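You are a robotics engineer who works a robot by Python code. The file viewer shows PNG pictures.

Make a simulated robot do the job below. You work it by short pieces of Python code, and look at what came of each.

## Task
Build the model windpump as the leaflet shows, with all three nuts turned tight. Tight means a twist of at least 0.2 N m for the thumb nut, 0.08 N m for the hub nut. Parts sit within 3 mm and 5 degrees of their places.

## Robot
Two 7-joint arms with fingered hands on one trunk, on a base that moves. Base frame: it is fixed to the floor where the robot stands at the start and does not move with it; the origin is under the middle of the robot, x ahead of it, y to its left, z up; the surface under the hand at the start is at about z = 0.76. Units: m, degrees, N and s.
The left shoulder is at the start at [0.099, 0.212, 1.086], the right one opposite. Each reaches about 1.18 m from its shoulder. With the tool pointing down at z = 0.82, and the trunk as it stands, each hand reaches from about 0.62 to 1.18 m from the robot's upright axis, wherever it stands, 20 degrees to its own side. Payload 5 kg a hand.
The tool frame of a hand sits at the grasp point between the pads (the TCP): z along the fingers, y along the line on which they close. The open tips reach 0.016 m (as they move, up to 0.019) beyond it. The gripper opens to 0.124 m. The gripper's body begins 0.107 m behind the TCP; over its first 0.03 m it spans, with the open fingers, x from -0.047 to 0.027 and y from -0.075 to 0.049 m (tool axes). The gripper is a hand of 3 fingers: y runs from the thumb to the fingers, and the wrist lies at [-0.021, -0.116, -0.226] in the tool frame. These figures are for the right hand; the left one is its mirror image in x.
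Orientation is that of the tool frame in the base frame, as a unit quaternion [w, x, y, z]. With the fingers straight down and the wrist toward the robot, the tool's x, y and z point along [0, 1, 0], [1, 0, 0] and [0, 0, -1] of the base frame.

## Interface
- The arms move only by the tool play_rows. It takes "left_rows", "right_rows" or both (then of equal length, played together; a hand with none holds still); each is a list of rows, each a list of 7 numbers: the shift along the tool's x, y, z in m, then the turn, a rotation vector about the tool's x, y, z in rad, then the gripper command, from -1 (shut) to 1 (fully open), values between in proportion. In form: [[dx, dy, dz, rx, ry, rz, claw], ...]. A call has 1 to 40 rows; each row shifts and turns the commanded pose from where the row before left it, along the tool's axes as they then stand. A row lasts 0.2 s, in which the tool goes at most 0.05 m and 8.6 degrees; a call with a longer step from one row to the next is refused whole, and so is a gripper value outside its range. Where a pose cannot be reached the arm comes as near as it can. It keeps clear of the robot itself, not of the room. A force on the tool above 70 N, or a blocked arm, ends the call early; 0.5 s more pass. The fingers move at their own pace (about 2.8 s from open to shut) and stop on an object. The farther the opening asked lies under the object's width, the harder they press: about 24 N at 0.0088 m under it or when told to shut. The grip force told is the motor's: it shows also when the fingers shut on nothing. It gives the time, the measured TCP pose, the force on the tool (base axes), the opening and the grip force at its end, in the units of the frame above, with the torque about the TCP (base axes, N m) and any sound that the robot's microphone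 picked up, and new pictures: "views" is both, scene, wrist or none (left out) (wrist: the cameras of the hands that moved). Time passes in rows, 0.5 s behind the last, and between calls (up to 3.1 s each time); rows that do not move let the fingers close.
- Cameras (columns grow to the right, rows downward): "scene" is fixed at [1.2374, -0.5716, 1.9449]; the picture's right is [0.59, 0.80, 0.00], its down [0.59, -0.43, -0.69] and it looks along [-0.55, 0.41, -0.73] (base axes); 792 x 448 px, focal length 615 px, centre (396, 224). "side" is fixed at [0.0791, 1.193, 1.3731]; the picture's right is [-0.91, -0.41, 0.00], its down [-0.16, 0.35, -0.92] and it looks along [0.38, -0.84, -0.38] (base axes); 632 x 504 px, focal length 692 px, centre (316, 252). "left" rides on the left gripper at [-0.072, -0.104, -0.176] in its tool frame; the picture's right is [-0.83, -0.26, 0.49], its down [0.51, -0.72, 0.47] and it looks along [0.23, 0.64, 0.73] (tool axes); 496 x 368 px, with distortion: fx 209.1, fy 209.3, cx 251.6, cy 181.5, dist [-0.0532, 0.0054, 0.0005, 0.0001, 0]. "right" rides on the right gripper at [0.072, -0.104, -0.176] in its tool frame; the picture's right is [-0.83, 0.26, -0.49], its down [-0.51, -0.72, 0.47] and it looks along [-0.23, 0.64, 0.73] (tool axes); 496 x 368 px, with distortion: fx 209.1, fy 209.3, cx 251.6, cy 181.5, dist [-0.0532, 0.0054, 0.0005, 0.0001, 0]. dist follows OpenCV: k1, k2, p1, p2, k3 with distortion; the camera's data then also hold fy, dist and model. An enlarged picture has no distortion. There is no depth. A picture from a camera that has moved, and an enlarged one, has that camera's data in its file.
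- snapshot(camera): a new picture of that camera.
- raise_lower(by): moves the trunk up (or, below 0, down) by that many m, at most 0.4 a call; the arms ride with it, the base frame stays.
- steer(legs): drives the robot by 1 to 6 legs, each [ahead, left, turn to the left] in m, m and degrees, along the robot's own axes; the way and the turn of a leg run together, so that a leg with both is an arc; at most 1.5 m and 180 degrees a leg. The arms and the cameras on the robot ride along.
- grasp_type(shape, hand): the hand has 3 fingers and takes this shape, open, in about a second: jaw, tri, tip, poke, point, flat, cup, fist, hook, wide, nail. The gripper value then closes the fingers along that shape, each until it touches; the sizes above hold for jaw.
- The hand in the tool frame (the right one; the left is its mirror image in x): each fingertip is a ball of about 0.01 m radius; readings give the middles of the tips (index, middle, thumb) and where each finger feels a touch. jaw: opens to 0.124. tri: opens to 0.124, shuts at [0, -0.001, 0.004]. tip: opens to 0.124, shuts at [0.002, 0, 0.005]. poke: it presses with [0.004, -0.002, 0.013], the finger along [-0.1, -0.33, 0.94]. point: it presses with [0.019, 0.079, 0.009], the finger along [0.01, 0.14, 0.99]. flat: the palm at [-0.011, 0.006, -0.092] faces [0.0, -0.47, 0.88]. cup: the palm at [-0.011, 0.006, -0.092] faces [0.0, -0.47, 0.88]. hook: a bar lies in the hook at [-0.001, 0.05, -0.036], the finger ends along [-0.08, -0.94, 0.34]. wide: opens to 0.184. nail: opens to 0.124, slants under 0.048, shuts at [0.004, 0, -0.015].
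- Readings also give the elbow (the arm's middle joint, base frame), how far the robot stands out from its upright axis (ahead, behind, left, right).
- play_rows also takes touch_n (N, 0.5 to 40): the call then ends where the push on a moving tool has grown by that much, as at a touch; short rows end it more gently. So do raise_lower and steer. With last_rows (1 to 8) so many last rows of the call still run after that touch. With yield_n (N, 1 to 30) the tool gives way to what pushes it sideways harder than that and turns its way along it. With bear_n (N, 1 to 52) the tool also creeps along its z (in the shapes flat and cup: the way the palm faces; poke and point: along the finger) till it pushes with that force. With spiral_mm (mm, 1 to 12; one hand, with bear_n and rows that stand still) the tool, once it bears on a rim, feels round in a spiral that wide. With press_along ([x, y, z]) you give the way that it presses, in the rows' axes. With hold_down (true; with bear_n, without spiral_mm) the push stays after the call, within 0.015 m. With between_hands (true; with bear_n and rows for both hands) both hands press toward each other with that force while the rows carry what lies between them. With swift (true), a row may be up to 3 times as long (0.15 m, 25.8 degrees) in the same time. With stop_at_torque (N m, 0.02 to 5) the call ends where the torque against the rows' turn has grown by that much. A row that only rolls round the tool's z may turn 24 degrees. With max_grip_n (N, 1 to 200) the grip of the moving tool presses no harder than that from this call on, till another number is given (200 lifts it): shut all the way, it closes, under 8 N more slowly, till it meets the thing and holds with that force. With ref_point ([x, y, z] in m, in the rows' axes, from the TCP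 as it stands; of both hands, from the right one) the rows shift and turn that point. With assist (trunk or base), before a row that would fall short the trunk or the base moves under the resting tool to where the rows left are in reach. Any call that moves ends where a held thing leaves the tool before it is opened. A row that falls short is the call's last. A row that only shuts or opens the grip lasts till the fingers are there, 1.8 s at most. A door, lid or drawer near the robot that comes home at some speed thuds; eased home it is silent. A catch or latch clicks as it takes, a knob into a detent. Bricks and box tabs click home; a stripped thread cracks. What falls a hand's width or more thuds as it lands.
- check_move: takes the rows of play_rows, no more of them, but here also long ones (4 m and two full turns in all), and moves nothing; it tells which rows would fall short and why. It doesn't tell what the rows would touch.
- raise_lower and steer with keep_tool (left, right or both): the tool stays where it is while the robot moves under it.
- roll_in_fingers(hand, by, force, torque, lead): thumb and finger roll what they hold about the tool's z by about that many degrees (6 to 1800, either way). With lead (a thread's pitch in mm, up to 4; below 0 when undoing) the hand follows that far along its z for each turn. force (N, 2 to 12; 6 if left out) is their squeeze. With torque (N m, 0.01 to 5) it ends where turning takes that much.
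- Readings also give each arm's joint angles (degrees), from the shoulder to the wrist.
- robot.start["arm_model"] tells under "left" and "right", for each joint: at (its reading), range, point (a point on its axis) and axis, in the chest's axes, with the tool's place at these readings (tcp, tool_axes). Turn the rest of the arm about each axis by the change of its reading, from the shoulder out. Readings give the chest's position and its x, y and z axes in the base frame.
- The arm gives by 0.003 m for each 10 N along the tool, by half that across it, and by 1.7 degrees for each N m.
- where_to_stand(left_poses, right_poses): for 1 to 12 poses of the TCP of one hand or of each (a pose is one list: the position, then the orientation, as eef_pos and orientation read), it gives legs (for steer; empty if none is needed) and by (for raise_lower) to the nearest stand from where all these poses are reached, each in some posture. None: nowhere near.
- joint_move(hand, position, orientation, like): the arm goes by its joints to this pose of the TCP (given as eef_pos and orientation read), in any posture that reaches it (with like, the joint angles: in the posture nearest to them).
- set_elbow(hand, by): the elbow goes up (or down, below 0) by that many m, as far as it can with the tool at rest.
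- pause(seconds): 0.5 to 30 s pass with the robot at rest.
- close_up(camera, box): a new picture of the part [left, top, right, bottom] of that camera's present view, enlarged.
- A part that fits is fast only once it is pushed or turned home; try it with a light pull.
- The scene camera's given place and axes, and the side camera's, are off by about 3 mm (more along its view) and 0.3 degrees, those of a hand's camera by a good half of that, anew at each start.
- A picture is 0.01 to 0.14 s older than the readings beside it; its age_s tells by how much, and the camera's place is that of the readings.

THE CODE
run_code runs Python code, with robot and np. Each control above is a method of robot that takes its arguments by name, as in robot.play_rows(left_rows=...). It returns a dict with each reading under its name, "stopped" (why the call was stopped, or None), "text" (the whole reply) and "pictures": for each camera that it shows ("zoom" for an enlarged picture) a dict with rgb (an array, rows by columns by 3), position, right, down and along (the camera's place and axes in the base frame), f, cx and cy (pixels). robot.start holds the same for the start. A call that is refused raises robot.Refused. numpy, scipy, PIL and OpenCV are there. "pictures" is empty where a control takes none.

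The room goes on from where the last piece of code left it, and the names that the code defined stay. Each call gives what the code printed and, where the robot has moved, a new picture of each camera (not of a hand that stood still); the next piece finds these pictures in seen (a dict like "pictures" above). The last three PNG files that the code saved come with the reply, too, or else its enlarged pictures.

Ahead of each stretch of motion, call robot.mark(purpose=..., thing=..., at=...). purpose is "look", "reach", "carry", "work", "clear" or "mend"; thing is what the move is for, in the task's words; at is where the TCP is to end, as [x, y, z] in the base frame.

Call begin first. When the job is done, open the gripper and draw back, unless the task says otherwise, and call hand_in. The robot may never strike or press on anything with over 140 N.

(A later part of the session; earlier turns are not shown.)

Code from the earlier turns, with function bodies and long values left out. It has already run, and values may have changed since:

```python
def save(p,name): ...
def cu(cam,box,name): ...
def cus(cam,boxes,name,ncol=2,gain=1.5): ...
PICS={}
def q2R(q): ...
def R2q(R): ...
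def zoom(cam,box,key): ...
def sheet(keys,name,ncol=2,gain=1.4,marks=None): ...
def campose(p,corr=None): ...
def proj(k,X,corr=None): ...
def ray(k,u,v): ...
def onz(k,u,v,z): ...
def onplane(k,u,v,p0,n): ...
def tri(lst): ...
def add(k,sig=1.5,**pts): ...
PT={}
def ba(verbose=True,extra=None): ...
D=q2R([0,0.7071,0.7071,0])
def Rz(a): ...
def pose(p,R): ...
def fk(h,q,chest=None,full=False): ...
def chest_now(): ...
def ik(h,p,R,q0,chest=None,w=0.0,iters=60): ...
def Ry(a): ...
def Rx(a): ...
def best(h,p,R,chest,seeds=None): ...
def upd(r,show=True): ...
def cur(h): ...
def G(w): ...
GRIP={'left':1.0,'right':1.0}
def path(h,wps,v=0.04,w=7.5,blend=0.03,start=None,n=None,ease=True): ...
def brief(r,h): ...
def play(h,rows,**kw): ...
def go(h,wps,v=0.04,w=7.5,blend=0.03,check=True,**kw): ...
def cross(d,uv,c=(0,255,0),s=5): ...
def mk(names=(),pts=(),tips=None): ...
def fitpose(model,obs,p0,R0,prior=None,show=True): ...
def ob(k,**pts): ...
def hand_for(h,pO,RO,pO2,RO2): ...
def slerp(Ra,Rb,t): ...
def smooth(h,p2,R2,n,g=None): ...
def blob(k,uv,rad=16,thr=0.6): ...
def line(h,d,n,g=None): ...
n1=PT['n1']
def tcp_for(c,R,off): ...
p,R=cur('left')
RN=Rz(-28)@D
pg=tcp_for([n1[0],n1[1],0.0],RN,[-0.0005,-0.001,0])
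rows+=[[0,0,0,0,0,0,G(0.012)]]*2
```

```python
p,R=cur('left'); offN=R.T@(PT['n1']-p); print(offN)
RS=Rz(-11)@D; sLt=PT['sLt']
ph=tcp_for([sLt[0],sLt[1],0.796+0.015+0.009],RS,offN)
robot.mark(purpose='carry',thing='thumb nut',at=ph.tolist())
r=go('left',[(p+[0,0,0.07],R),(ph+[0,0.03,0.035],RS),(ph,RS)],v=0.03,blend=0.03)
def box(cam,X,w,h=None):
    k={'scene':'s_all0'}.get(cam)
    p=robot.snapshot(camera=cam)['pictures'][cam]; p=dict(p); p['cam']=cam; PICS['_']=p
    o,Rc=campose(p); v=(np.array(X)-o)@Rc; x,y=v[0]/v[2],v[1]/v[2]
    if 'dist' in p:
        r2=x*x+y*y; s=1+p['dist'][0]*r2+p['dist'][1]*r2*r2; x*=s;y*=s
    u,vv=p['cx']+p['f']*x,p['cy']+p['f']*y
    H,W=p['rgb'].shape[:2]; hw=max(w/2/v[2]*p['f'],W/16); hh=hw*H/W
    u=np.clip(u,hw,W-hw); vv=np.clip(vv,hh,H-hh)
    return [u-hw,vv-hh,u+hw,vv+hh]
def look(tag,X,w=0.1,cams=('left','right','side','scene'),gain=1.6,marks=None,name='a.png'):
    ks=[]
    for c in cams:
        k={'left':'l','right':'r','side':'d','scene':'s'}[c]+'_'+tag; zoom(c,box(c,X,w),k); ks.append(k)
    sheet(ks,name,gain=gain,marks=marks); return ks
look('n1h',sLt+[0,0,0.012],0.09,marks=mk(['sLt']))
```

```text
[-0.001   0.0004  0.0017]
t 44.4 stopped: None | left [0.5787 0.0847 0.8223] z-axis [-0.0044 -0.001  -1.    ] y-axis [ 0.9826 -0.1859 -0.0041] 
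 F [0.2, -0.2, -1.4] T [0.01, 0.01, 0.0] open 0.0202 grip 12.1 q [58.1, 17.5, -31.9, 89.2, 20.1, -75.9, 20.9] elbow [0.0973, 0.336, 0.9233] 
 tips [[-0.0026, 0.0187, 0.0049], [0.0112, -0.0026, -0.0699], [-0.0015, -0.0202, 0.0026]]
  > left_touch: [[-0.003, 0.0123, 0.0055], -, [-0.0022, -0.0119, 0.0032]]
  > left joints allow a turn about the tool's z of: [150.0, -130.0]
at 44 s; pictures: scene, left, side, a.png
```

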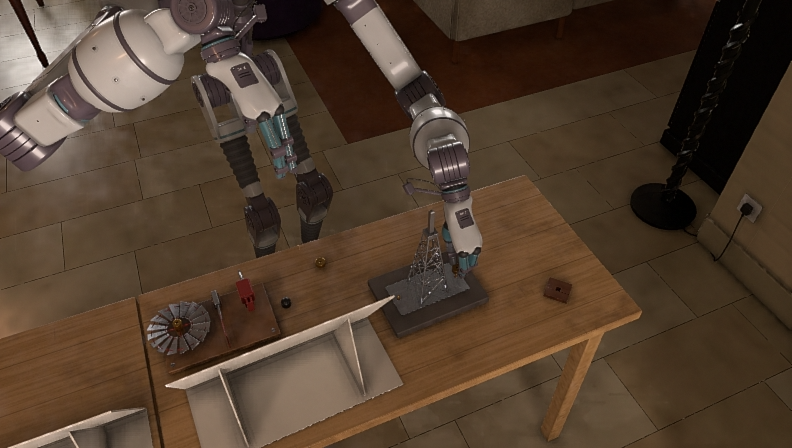

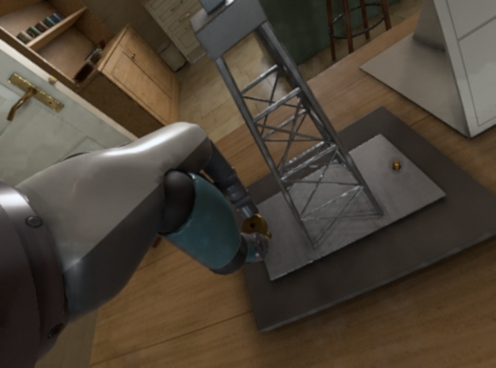

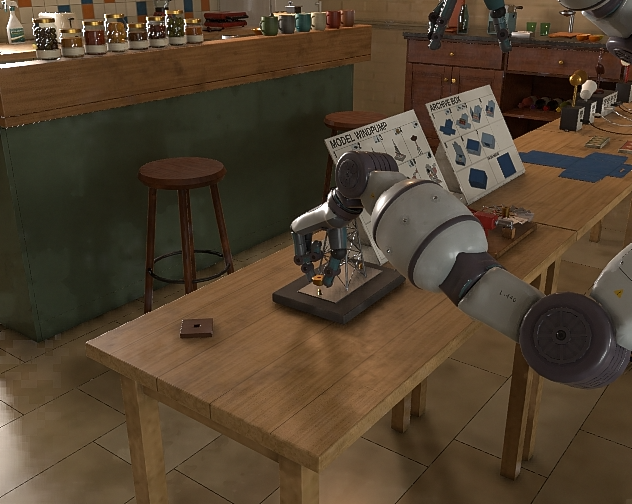

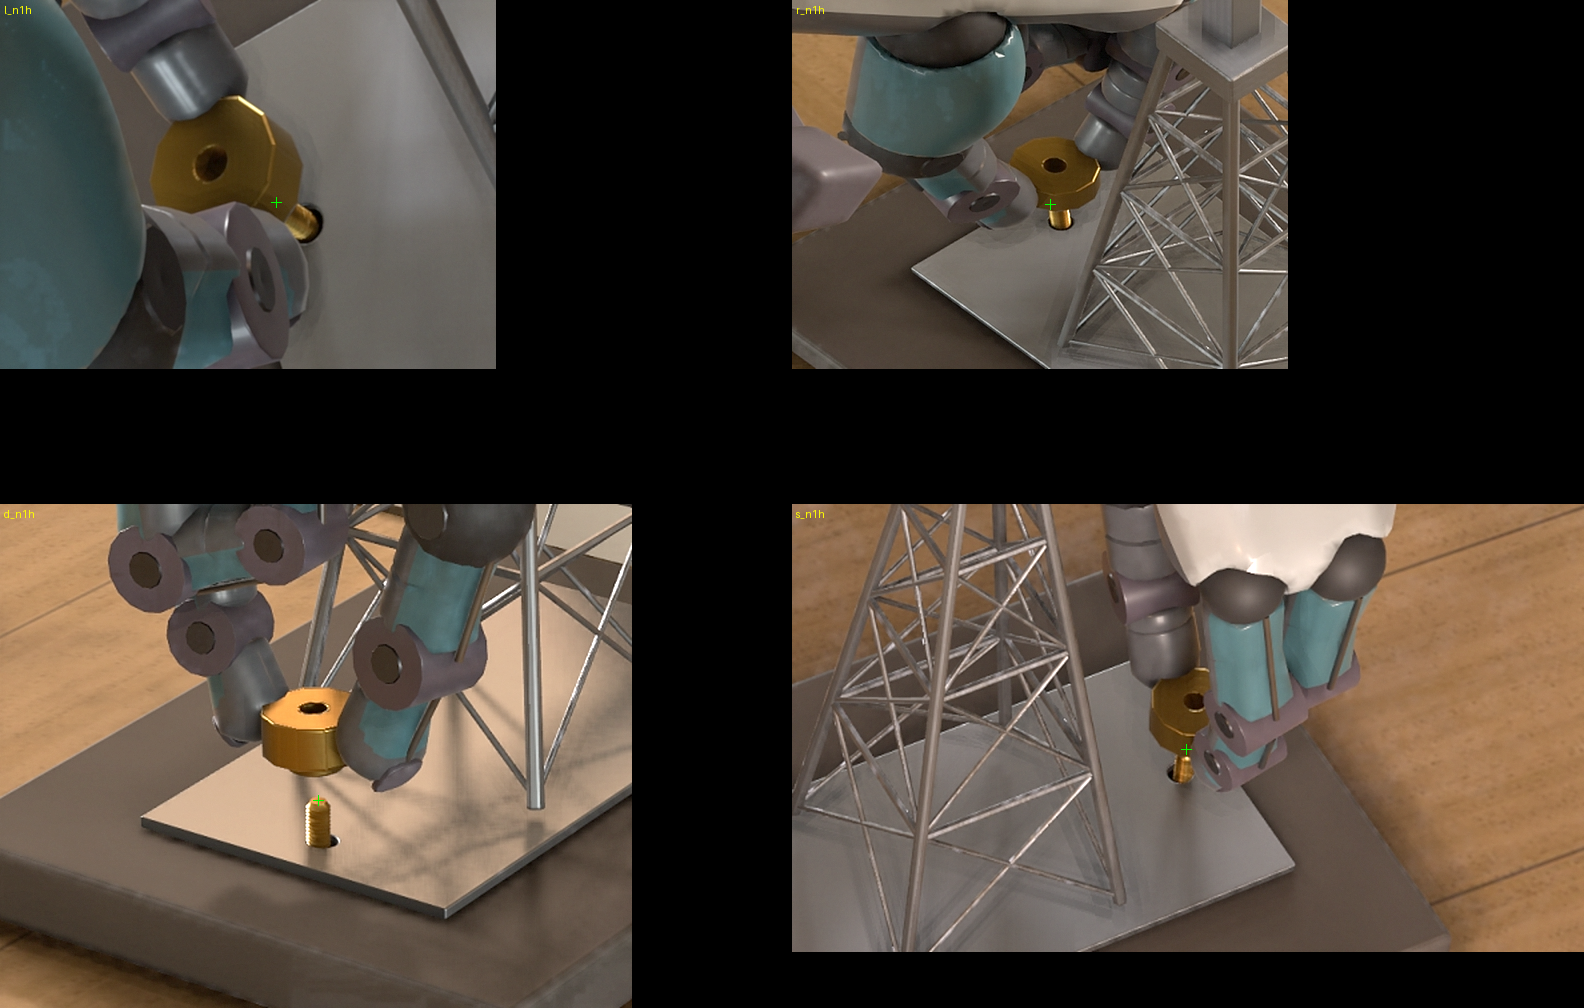

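```python
c=tri([('l_n1h',210,162),('d_n1h',313,204),('s_n1h',402,197)]); print(c,c-sLt,[proj(k,c) for k in ['l_n1h','d_n1h','s_n1h','r_n1h']])
def ring(c,R,rad,z,n=24,ph=0): 
    a=np.radians(ph+np.arange(n+1)*360/n); return c+np.c_[rad*np.cos(a),rad*np.sin(a),np.full(n+1,z)]@R.T
def poly(d,k,X,col=(0,255,255)): d.line([tuple(x) for x in proj(k,X)],fill=col)
def nutmarks(c,R,ph,stud):
    def f(k,d):
        poly(d,k,ring(c,R,0.0132,0,12,ph)); poly(d,k,ring(c,R,0.0132,-0.0113,12,ph),(0,255,0)); poly(d,k,ring(c,R,0.0033,0)); poly(d,k,ring(c,R,0.006,-0.015),(255,0,255))
        poly(d,k,ring(stud,np.eye(3),0.003,-0.0015),(255,255,255)); poly(d,k,ring(stud,np.eye(3),0.003,-0.011),(255,255,255))
    return f
look('n1h',sLt+[0,0,0.012],0.06,marks=nutmarks(c,np.eye(3),34,sLt))
```

```text
[0.5779 0.0853 0.8204] [0.0011 0.0003 0.0243] [array([211.417 , 159.9875]), array([313.8616, 204.8454]), array([403.2647, 196.0715]), array([254.6075, 165.8657])]
at 44 s; pictures: a.png
```

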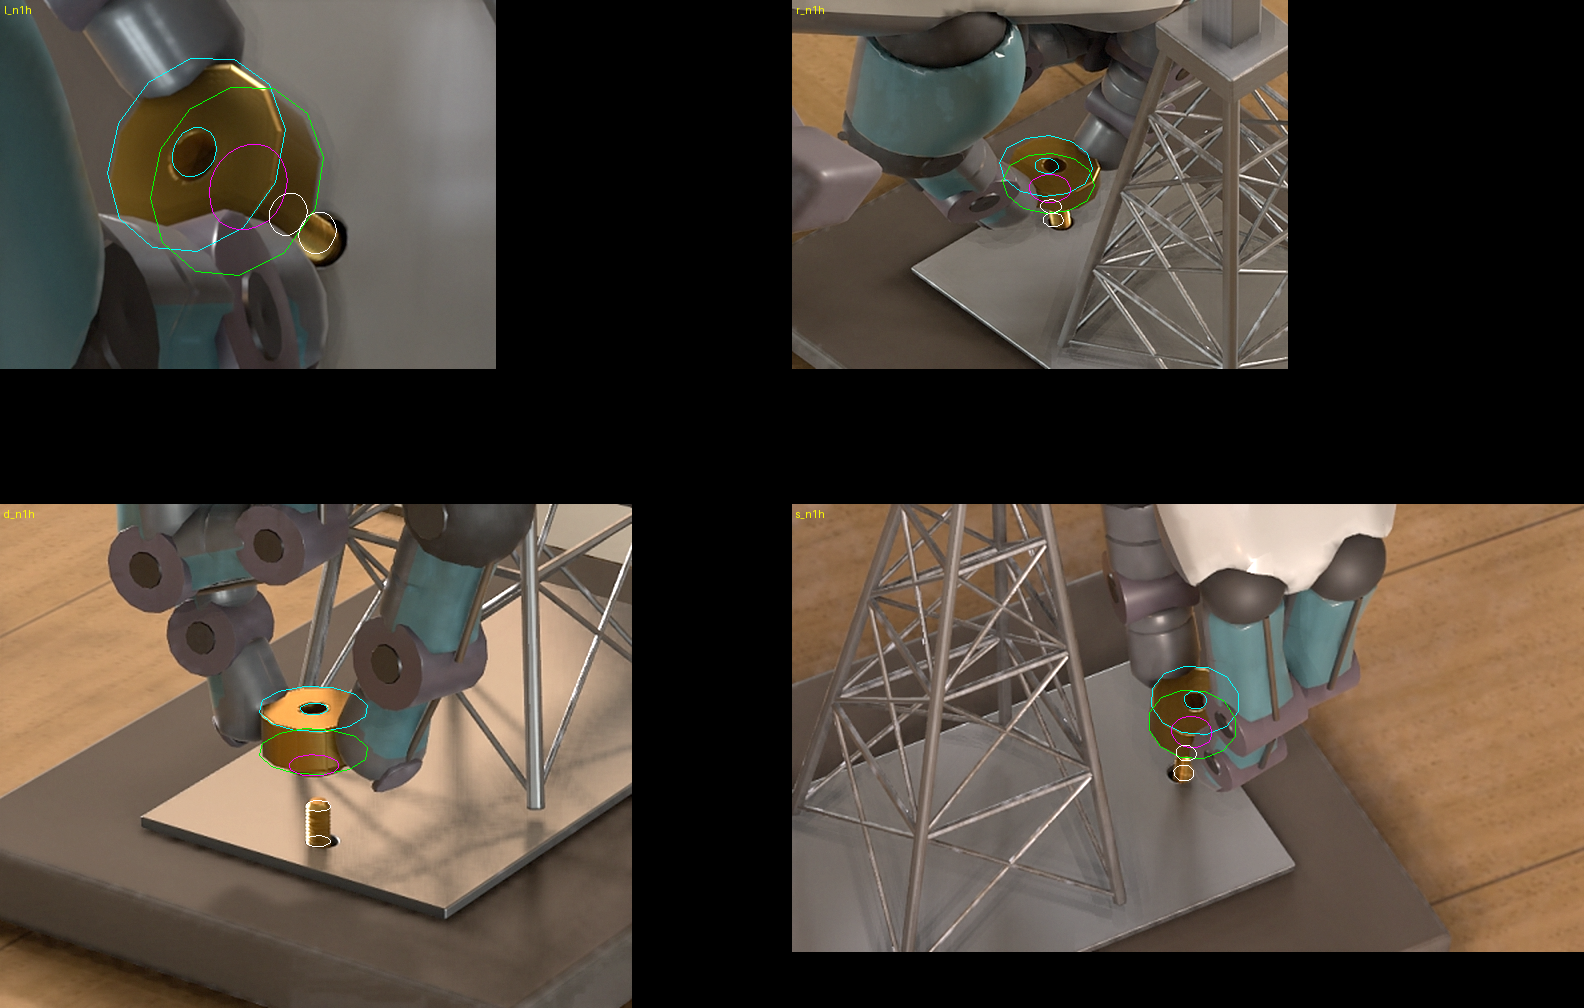

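```python
rows=line('left',[-0.0009,-0.0004,-0.006],2)+line('left',[0,0,-0.010],10)
r=play('left',rows,touch_n=4)
p,R=cur('left')
c2=c+(p-np.array([0.5787,0.0847,0.8223])); print(c2)
look('n1i',sLt+[0,0,0.008],0.06,cams=('left','side','scene','right'),marks=mk(['sLt'],pts=[c2]))
```

```text
t 46.7 stopped: stopped in row 9 (left hand): the force on the tool changed by as much as was asked; the commanded pose now lies on the row's line, as far along as the tool got | left [0.5784 0.0837 0.8109] z-axis [-0.0044 -0.001  -1.    ] y-axis [ 0.9826 -0.1859 -0.0041] 
 F [-0.5, 0.0, 0.0] T [0.0, 0.01, 0.01] open 0.0203 grip 11.7 q [57.6, 17.4, -32.0, 88.6, 19.8, -74.9, 20.8] elbow [0.0953, 0.3376, 0.9199] 
 tips [[-0.0026, 0.0187, 0.0049], [0.0112, -0.0026, -0.0699], [-0.0015, -0.0202, 0.0026]]
  > left_touch: [[-0.0018, 0.0122, 0.005], -, [-0.0024, -0.0114, 0.003]]
  > left joints allow a turn about the tool's z of: [140.0, -170.0]
  > stopped in row 9 (left hand): the force on the tool changed by as much as was asked; the commanded pose now lies on the row's line, as far along as the tool got
[0.5776 0.0843 0.809 ]
at 47 s; pictures: scene, left, side, a.png
```

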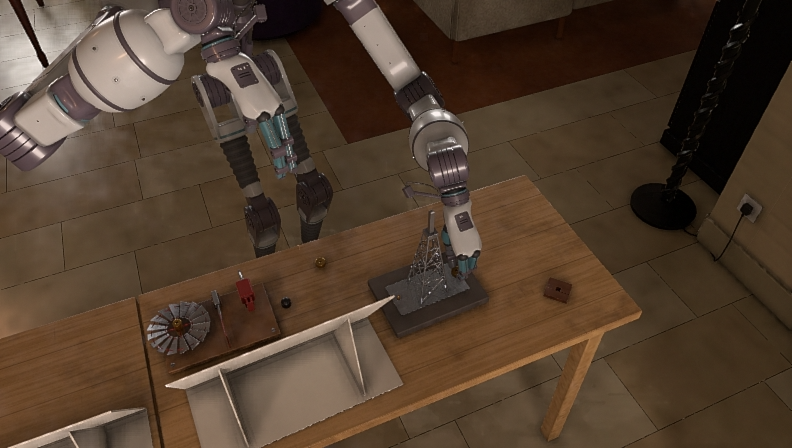

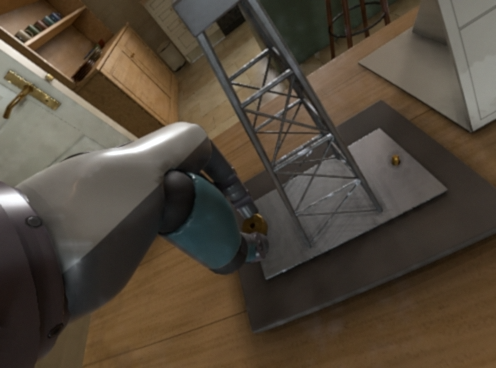

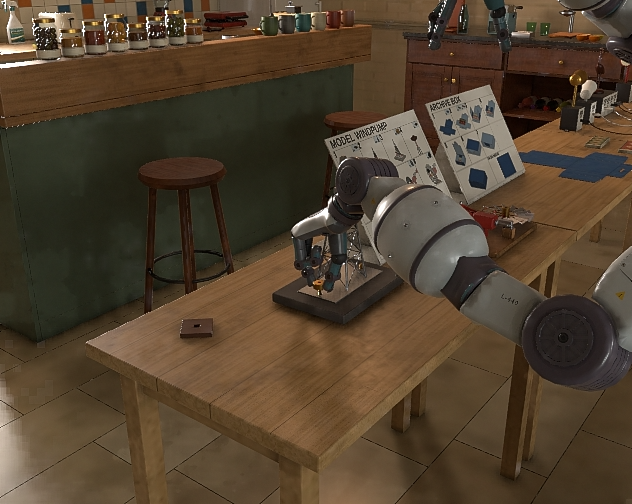

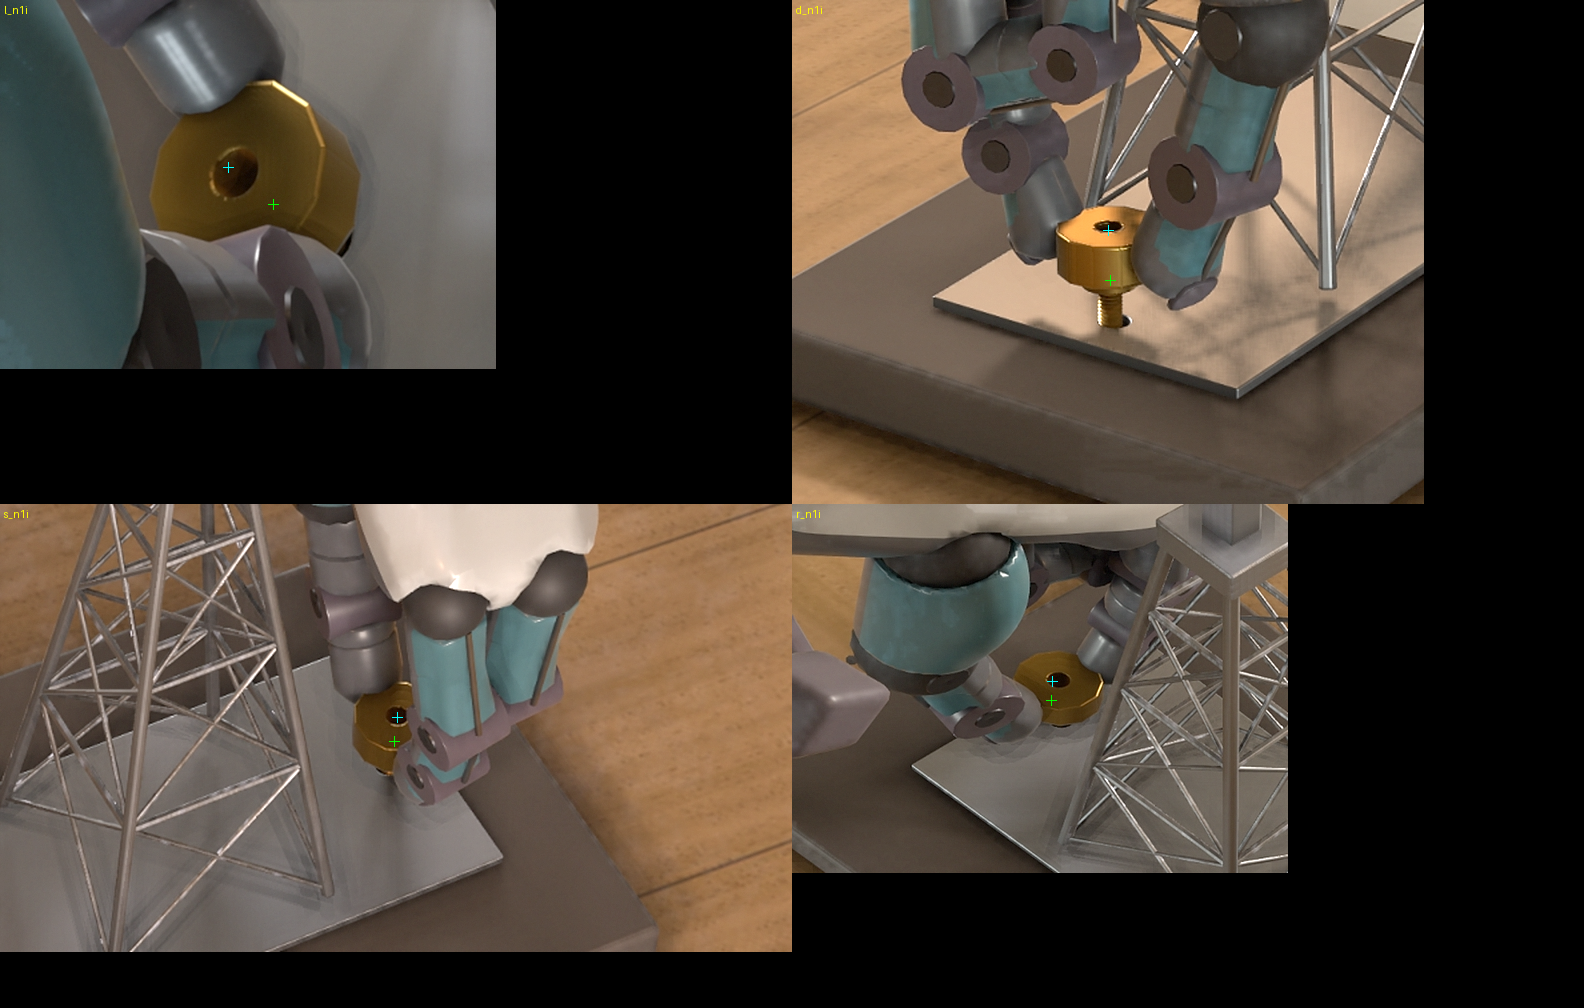

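```python
robot.mark(purpose='work',thing='thumb nut',at=[0.578,0.084,0.803])
r=play('left',[[0,0,0,0,0,0,GRIP['left']]]*4,bear_n=3)
r=upd(robot.roll_in_fingers(hand='left',by=180,lead=1.0,torque=0.1),False); brief(r,'left')
look('n1j',sLt+[0,0,0.008],0.06,cams=('left','side','scene','right'),marks=mk(['sLt'],pts=[c2]))
```

```text
t 47.8 stopped: None | left [0.5785 0.0851 0.8065] z-axis [-0.0044 -0.001  -1.    ] y-axis [ 0.9826 -0.1859 -0.0041] 
 F [-1.0, -0.4, -0.3] T [0.01, -0.02, 0.02] open 0.0203 grip 12.1 q [57.3, 17.4, -32.0, 88.3, 19.7, -74.3, 20.7] elbow [0.0942, 0.3374, 0.9187] 
 tips [[-0.0026, 0.0187, 0.0049], [0.0112, -0.0026, -0.0699], [-0.0015, -0.0202, 0.0026]]
  > left_touch: [[-0.0016, 0.0118, 0.0049], -, [-0.0014, -0.0118, 0.0031]]
  > left joints allow a turn about the tool's z of: [140.0, -160.0]
t 60.6 stopped: None | left [0.5787 0.0851 0.8067] z-axis [-0.0044 -0.001  -1.    ] y-axis [ 0.9826 -0.1859 -0.0041] 
 F [-1.1, -0.9, -0.1] T [-0.01, -0.07, -0.01] open 0.0277 grip 0.1 q [57.3, 17.4, -32.0, 88.3, 19.7, -74.3, 20.7] elbow [0.0942, 0.3374, 0.9187] 
 tips [[-0.0038, 0.0237, 0.0055], [0.0119, -0.002, -0.0619], [0.0, -0.0251, 0.0032]]
  > fingers rolled: 177.0
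  > strokes: 6
at 61 s; pictures: scene, left, side, a.png
```

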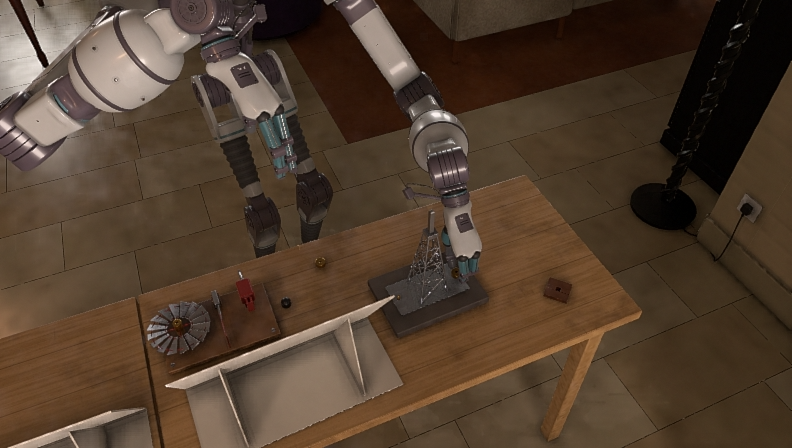

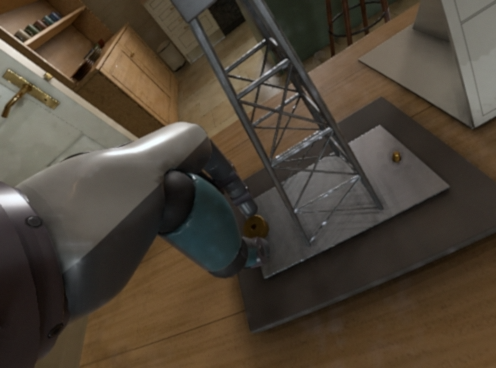

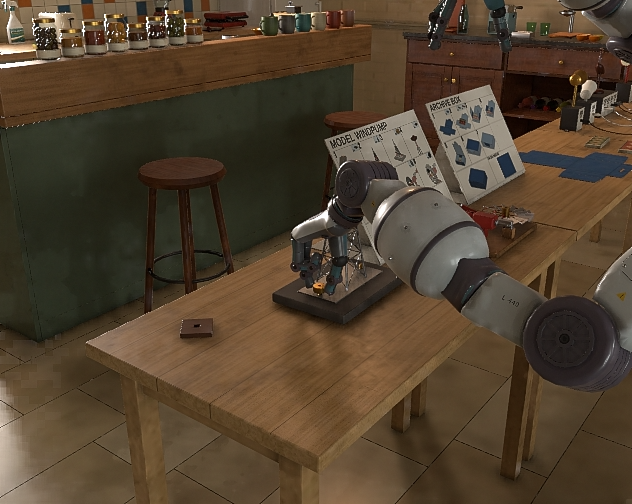

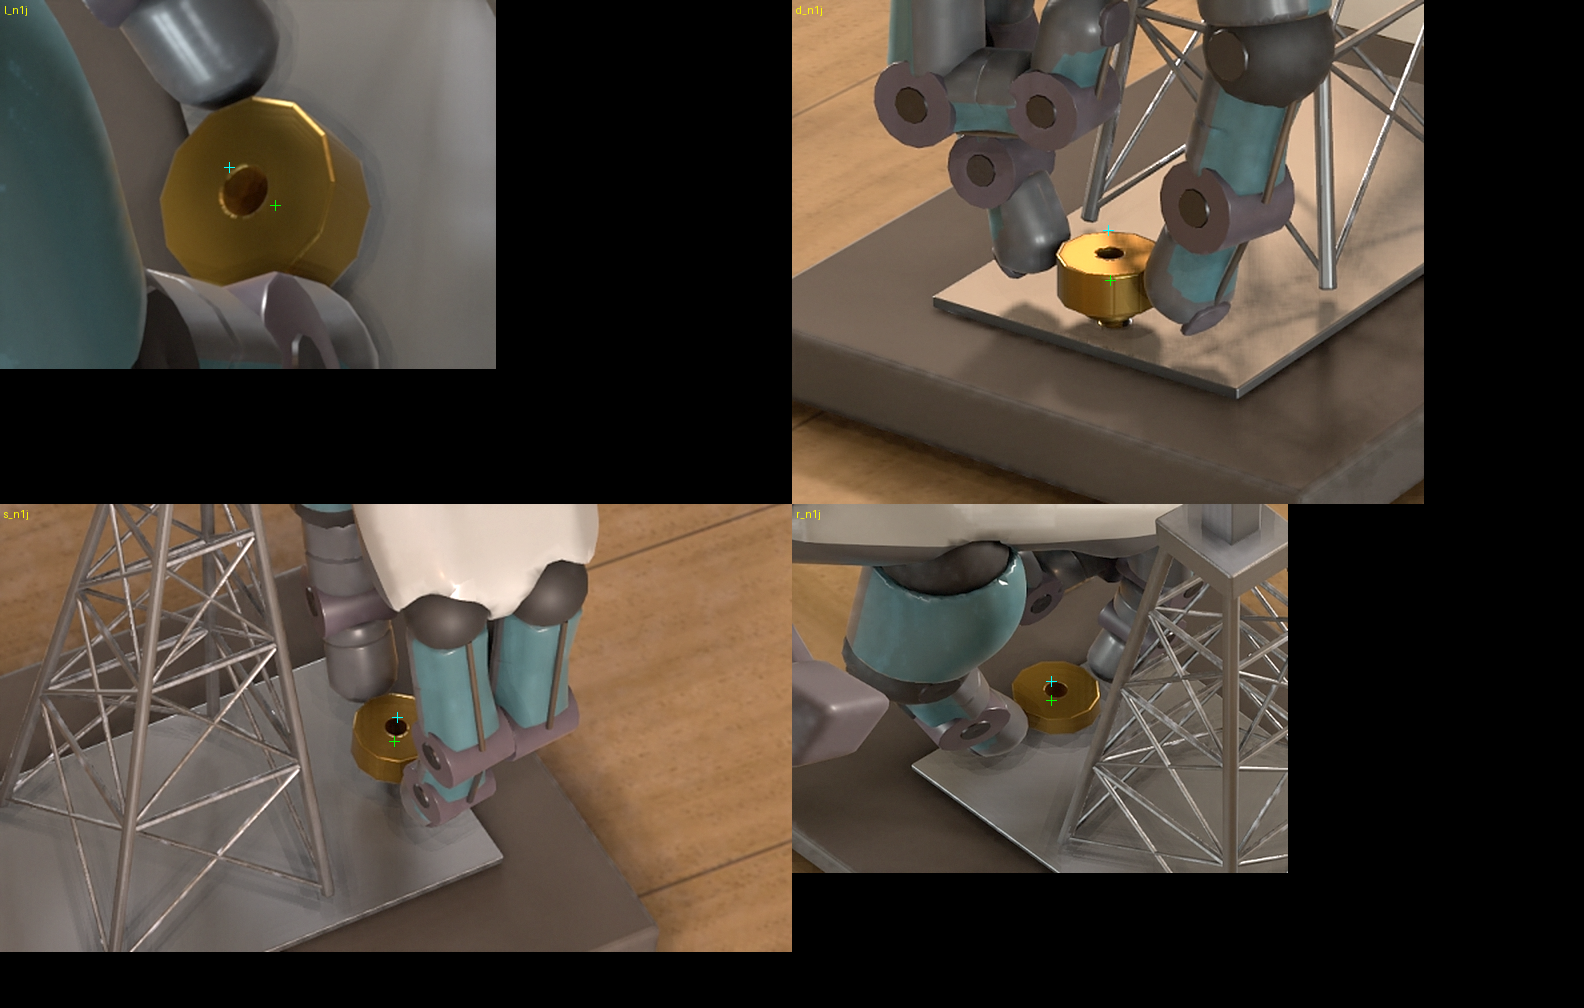

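```python
c3=tri([('l_n1j',243,190),('d_n1j',317,253),('s_n1j',396,223)]); print(c3)
r=play('left',line('left',[-0.0008,0.0005,-0.0032],2,G(0.03)))
r=upd(robot.roll_in_fingers(hand='left',by=720,lead=0.5,torque=0.3),False); brief(r,'left')
look('n1k',sLt+[0,0,0.008],0.06,cams=('left','side','scene','right'),marks=mk(['sLt'],pts=[c3]))
```

```text
[0.577  0.0853 0.8035]
t 61.5 stopped: None | left [0.5772 0.085  0.8035] z-axis [-0.0044 -0.001  -1.    ] y-axis [ 0.9826 -0.1859 -0.0041] 
 F [-0.1, 0.1, 0.1] T [0.01, 0.01, -0.03] open 0.0285 grip 0.1 q [57.0, 17.5, -32.0, 88.2, 19.6, -74.0, 20.7] elbow [0.0935, 0.3365, 0.9191] 
 tips [[-0.0019, 0.0241, 0.0052], [0.0116, -0.004, -0.057], [0.0, -0.0251, 0.0032]]
  > left joints allow a turn about the tool's z of: [140.0, -160.0]
t 103.3 stopped: None | left [0.578  0.0846 0.8036] z-axis [-0.0044 -0.001  -1.    ] y-axis [ 0.9826 -0.1859 -0.0041] 
 F [1.0, 0.9, -0.3] T [0.01, -0.01, 0.0] open 0.0329 grip 0.0 q [57.0, 17.4, -32.1, 88.2, 19.6, -73.9, 20.7] elbow [0.0941, 0.3351, 0.9156] 
 tips [[-0.0029, 0.0237, 0.0049], [0.012, -0.005, -0.0603], [0.0016, -0.0259, 0.0026]]
  > fingers rolled: 718.0
  > strokes: 20
at 103 s; pictures: scene, left, side, a.png
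```

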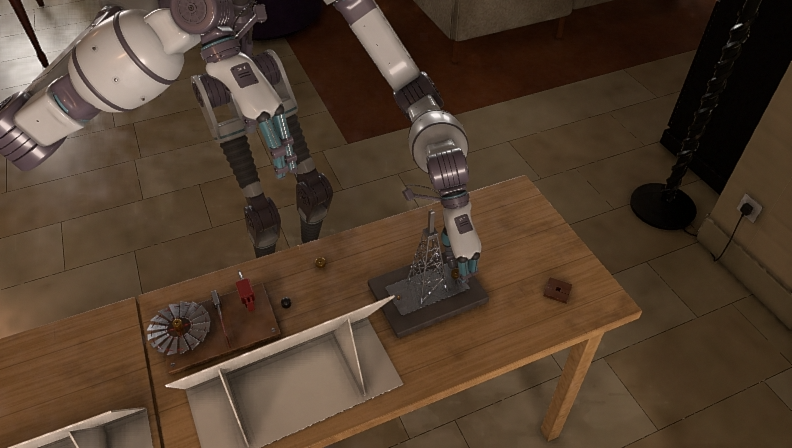

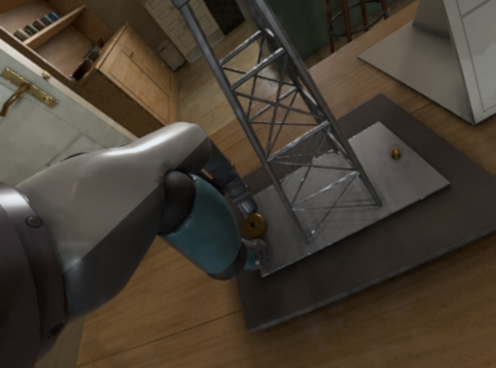

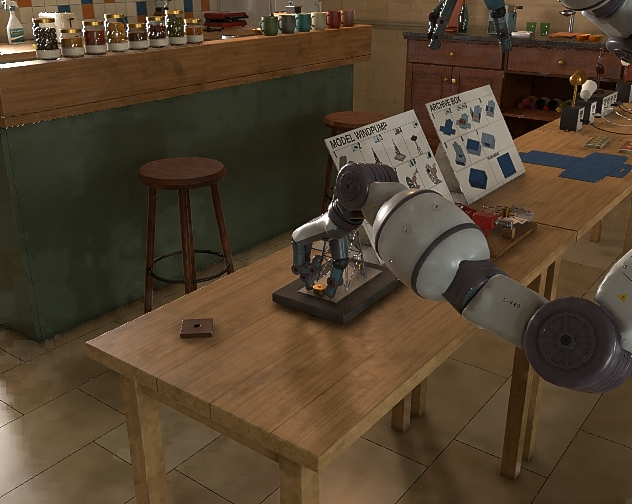

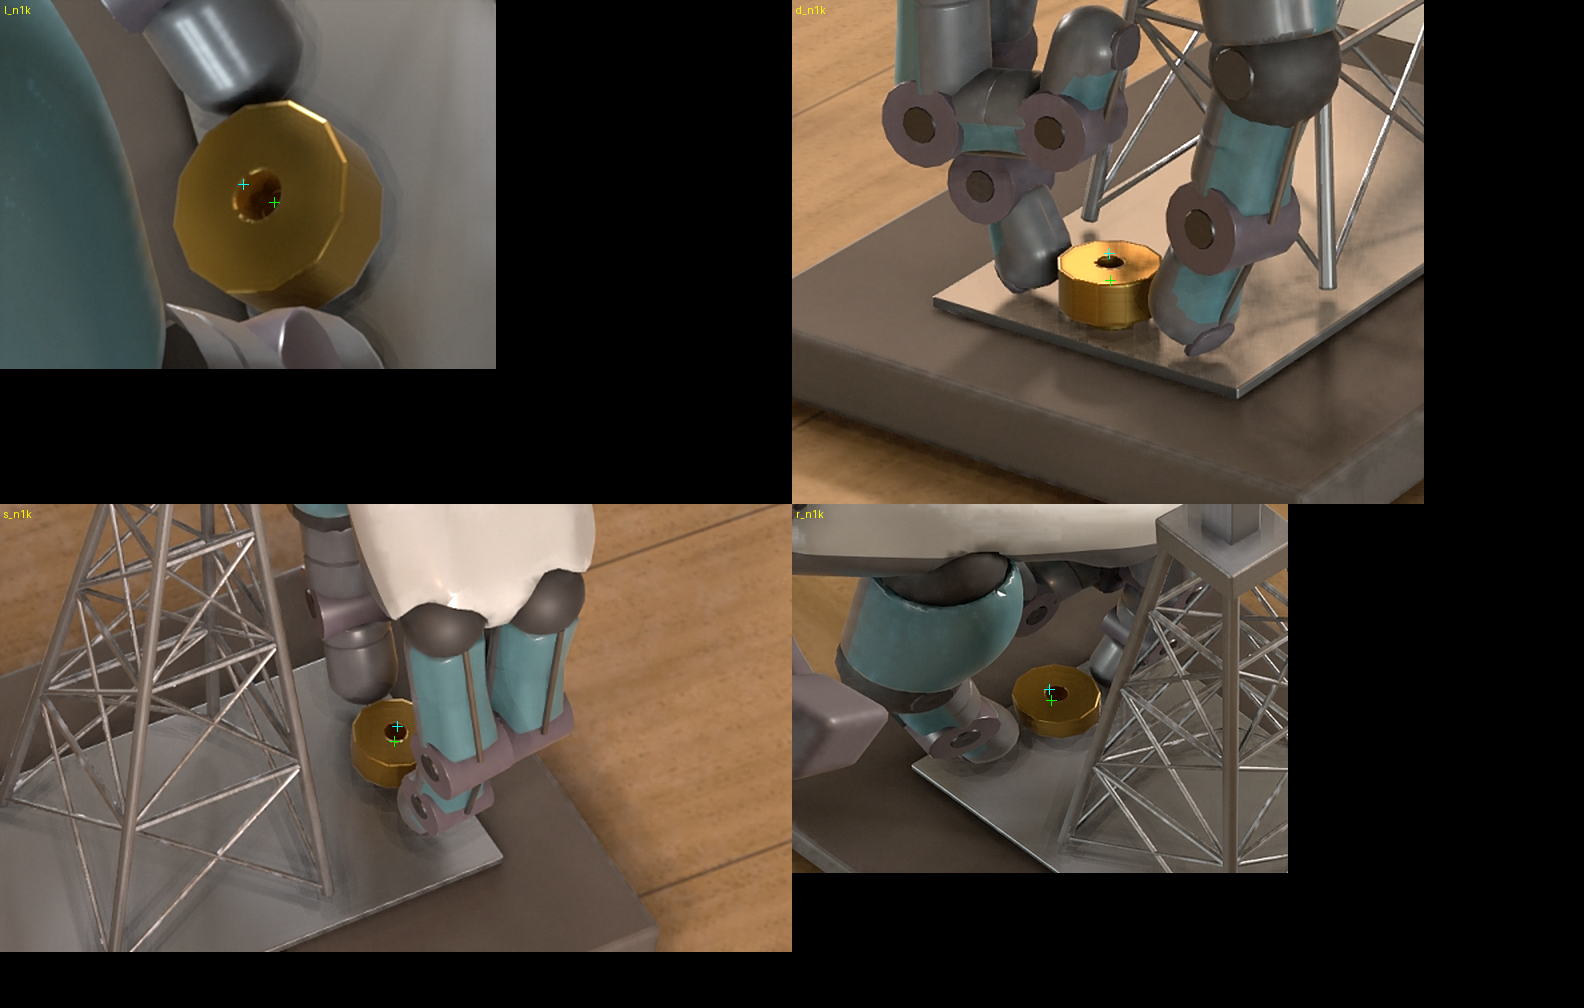

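```python
c4=tri([('l_n1k',257,195),('d_n1k',317.5,262),('s_n1k',396,228)]); print(c4)
r=play('left',line('left',[0,0,-0.0012],1,G(0.033)))
r=upd(robot.roll_in_fingers(hand='left',by=720,lead=0.3,torque=0.3),False); brief(r,'left')
look('n1l',sLt+[0,0,0.008],0.06,cams=('left','side','scene','right'),marks=mk(['sLt'],pts=[c4]))
```

```text
[0.5767 0.0852 0.8008]
t 103.8 stopped: None | left [0.5781 0.0846 0.8031] z-axis [-0.0044 -0.001  -1.    ] y-axis [ 0.9826 -0.1859 -0.0041] 
 F [1.1, -0.2, 1.1] T [-0.01, 0.02, 0.01] open 0.0333 grip 0.2 q [57.0, 17.4, -32.1, 88.1, 19.5, -73.8, 20.7] elbow [0.0941, 0.3351, 0.9156] 
 tips [[-0.0025, 0.0265, 0.0049], [0.0131, -0.0044, -0.0572], [0.0007, -0.0268, 0.004]]
  > left_touch: [[-0.0053, 0.0282, 0.0179], -, -]
  > left joints allow a turn about the tool's z of: [140.0, -160.0]
t 150.2 stopped: None | left [0.5766 0.0853 0.8013] z-axis [-0.0031 -0.0026 -1.    ] y-axis [ 0.9826 -0.1859 -0.0026] 
 F [0.3, -1.2, 0.6] T [-0.06, -0.03, 0.04] open 0.0322 grip 0.0 q [56.9, 17.4, -32.1, 88.2, 19.5, -73.7, 20.7] elbow [0.0953, 0.3349, 0.9204] 
 tips [[-0.003, 0.0242, 0.0037], [0.0131, -0.0038, -0.0609], [0.001, -0.0254, 0.003]]
  > left_touch: [[-0.0066, 0.0257, 0.0155], -, -]
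  > fingers rolled: 717.0
  > strokes: 22
at 150 s; pictures: scene, side, a.png
```

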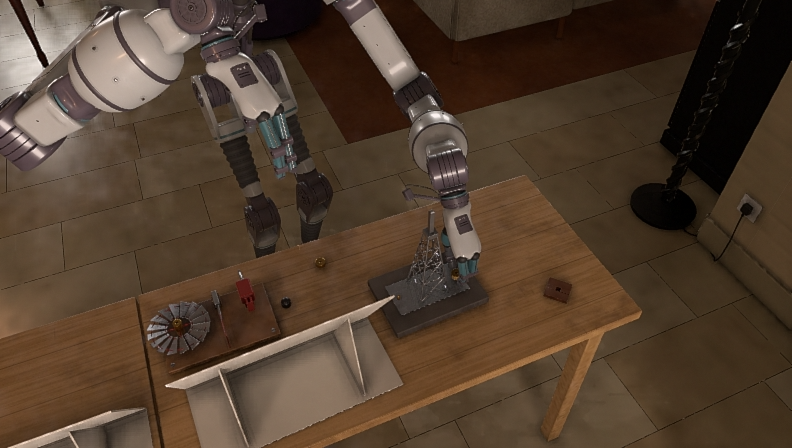

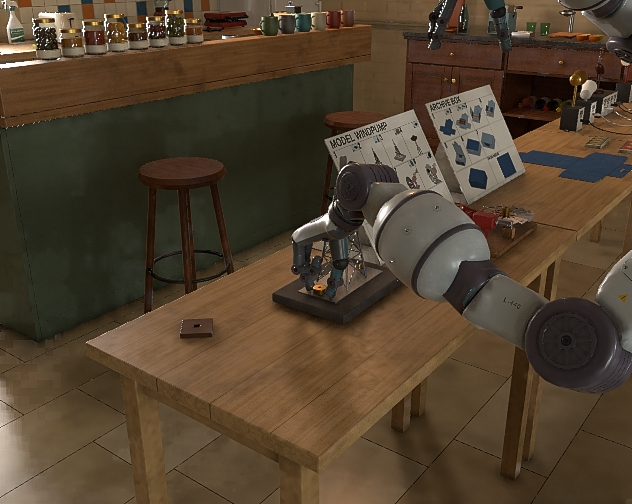

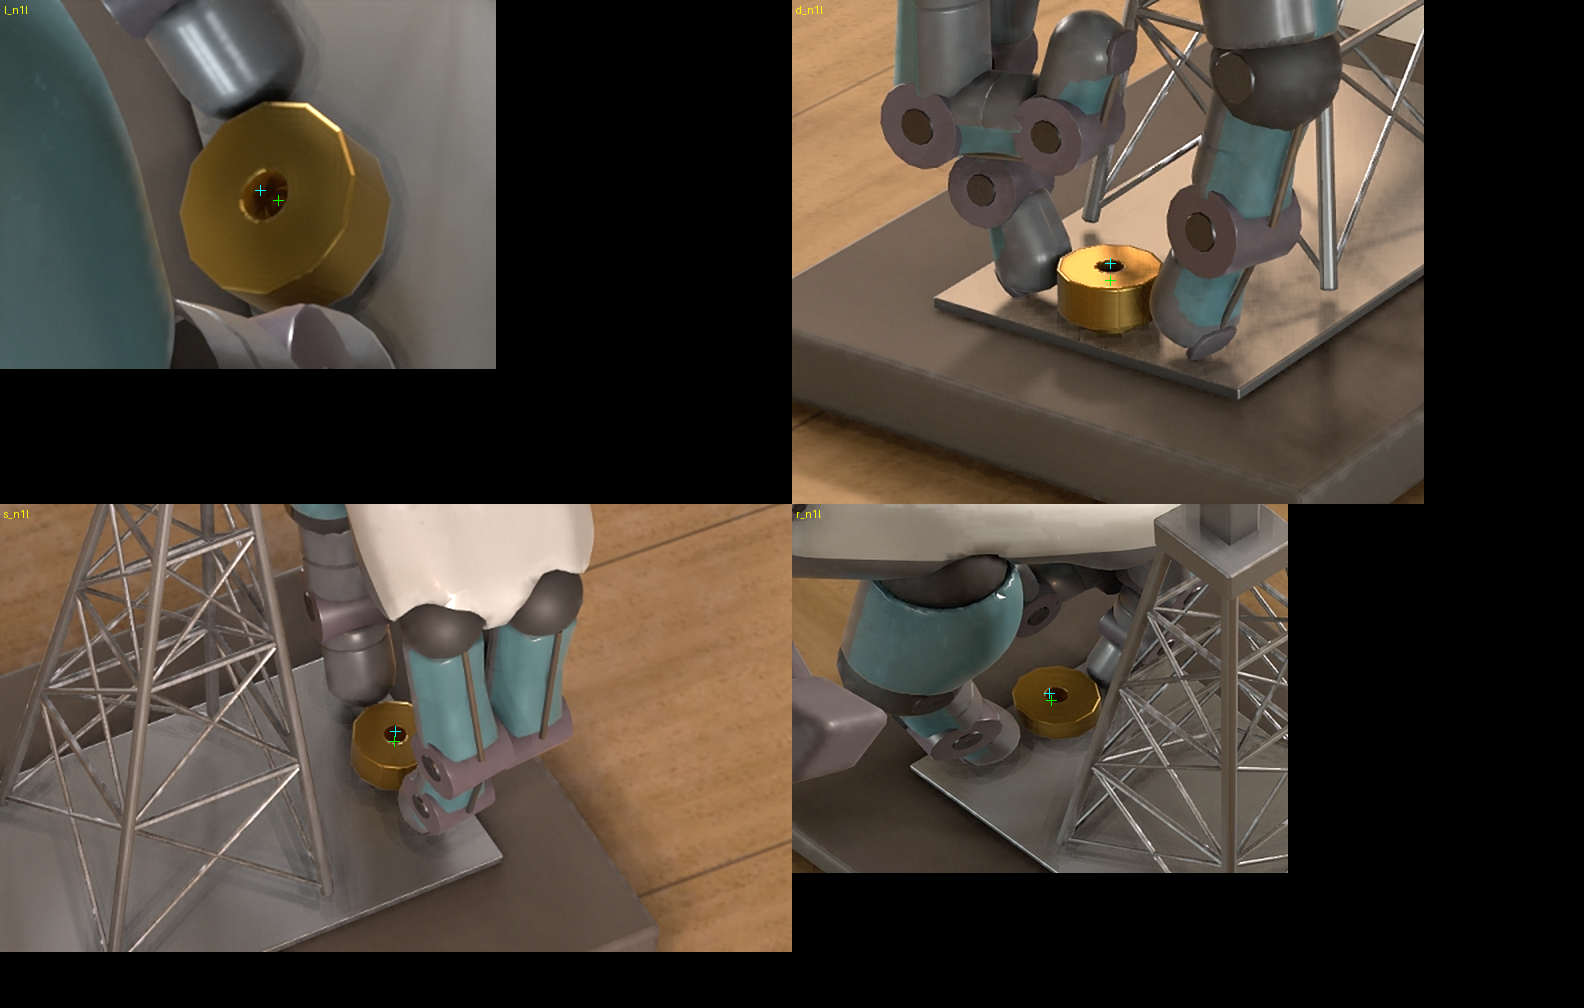

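```python
c5=tri([('l_n1l',264,195),('d_n1l',317.5,266),('s_n1l',395,230)]); print(c5)
p,R=cur('left'); ref=R.T@(c5-p); print(ref)
r=play('left',[[0,0,0,0,0,0,-1]]*2,max_grip_n=200)
zoom('left',box('left',c5,0.06),'l_a')
r=play('left',[[0,0,0,0,0,np.radians(2),-1]]*12,stop_at_torque=0.3,ref_point=[float(ref[0]),float(ref[1]),0])
zoom('left',box('left',c5,0.06),'l_b'); zoom('side',box('side',c5,0.06),'d_b')
sheet(['l_a','l_b','d_b','d_n1l'],'a.png',gain=1.6)
```

```text
[0.5767 0.0852 0.7999]
[-0.0001  0.0001  0.0014]
t 151.7 stopped: None | left [0.5783 0.0839 0.8026] z-axis [-0.0018 -0.0041 -1.    ] y-axis [ 0.9826 -0.1859 -0.001 ] 
 F [0.7, 1.8, 2.3] T [-0.04, -0.12, 0.03] open 0.0177 grip 24.0 q [56.9, 17.5, -32.0, 88.2, 19.4, -73.6, 20.8] elbow [0.0897, 0.3361, 0.9173] 
 tips [[-0.0034, 0.0186, 0.0046], [0.0133, -0.0035, -0.0663], [0.0008, -0.0201, 0.0029]]
  > left_touch: [[-0.0042, 0.0155, 0.0066], -, [-0.002, -0.0131, 0.0026]]
  > left joints allow a turn about the tool's z of: [140.0, -160.0]
t 154.5 stopped: None | left [0.5783 0.0856 0.8013] z-axis [-0.0008 -0.0027 -1.    ] y-axis [ 0.8245 -0.5659  0.0008] 
 F [0.8, 1.2, 1.7] T [-0.05, -0.14, 0.16] open 0.0182 grip 24.2 q [60.2, 21.1, -33.8, 83.9, 39.7, -68.2, -4.9] elbow [0.1088, 0.3644, 0.9405] 
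 tips [[-0.0021, 0.0188, 0.0047], [0.0133, -0.0032, -0.0715], [-0.0037, -0.0183, 0.0026]]
  > left_touch: [[-0.0024, 0.0139, 0.0067], -, [-0.0033, -0.0105, 0.0026]]
  > left joints allow a turn about the tool's z of: [120.0, -190.0]
at 155 s; pictures: scene, left, side, a.png
```

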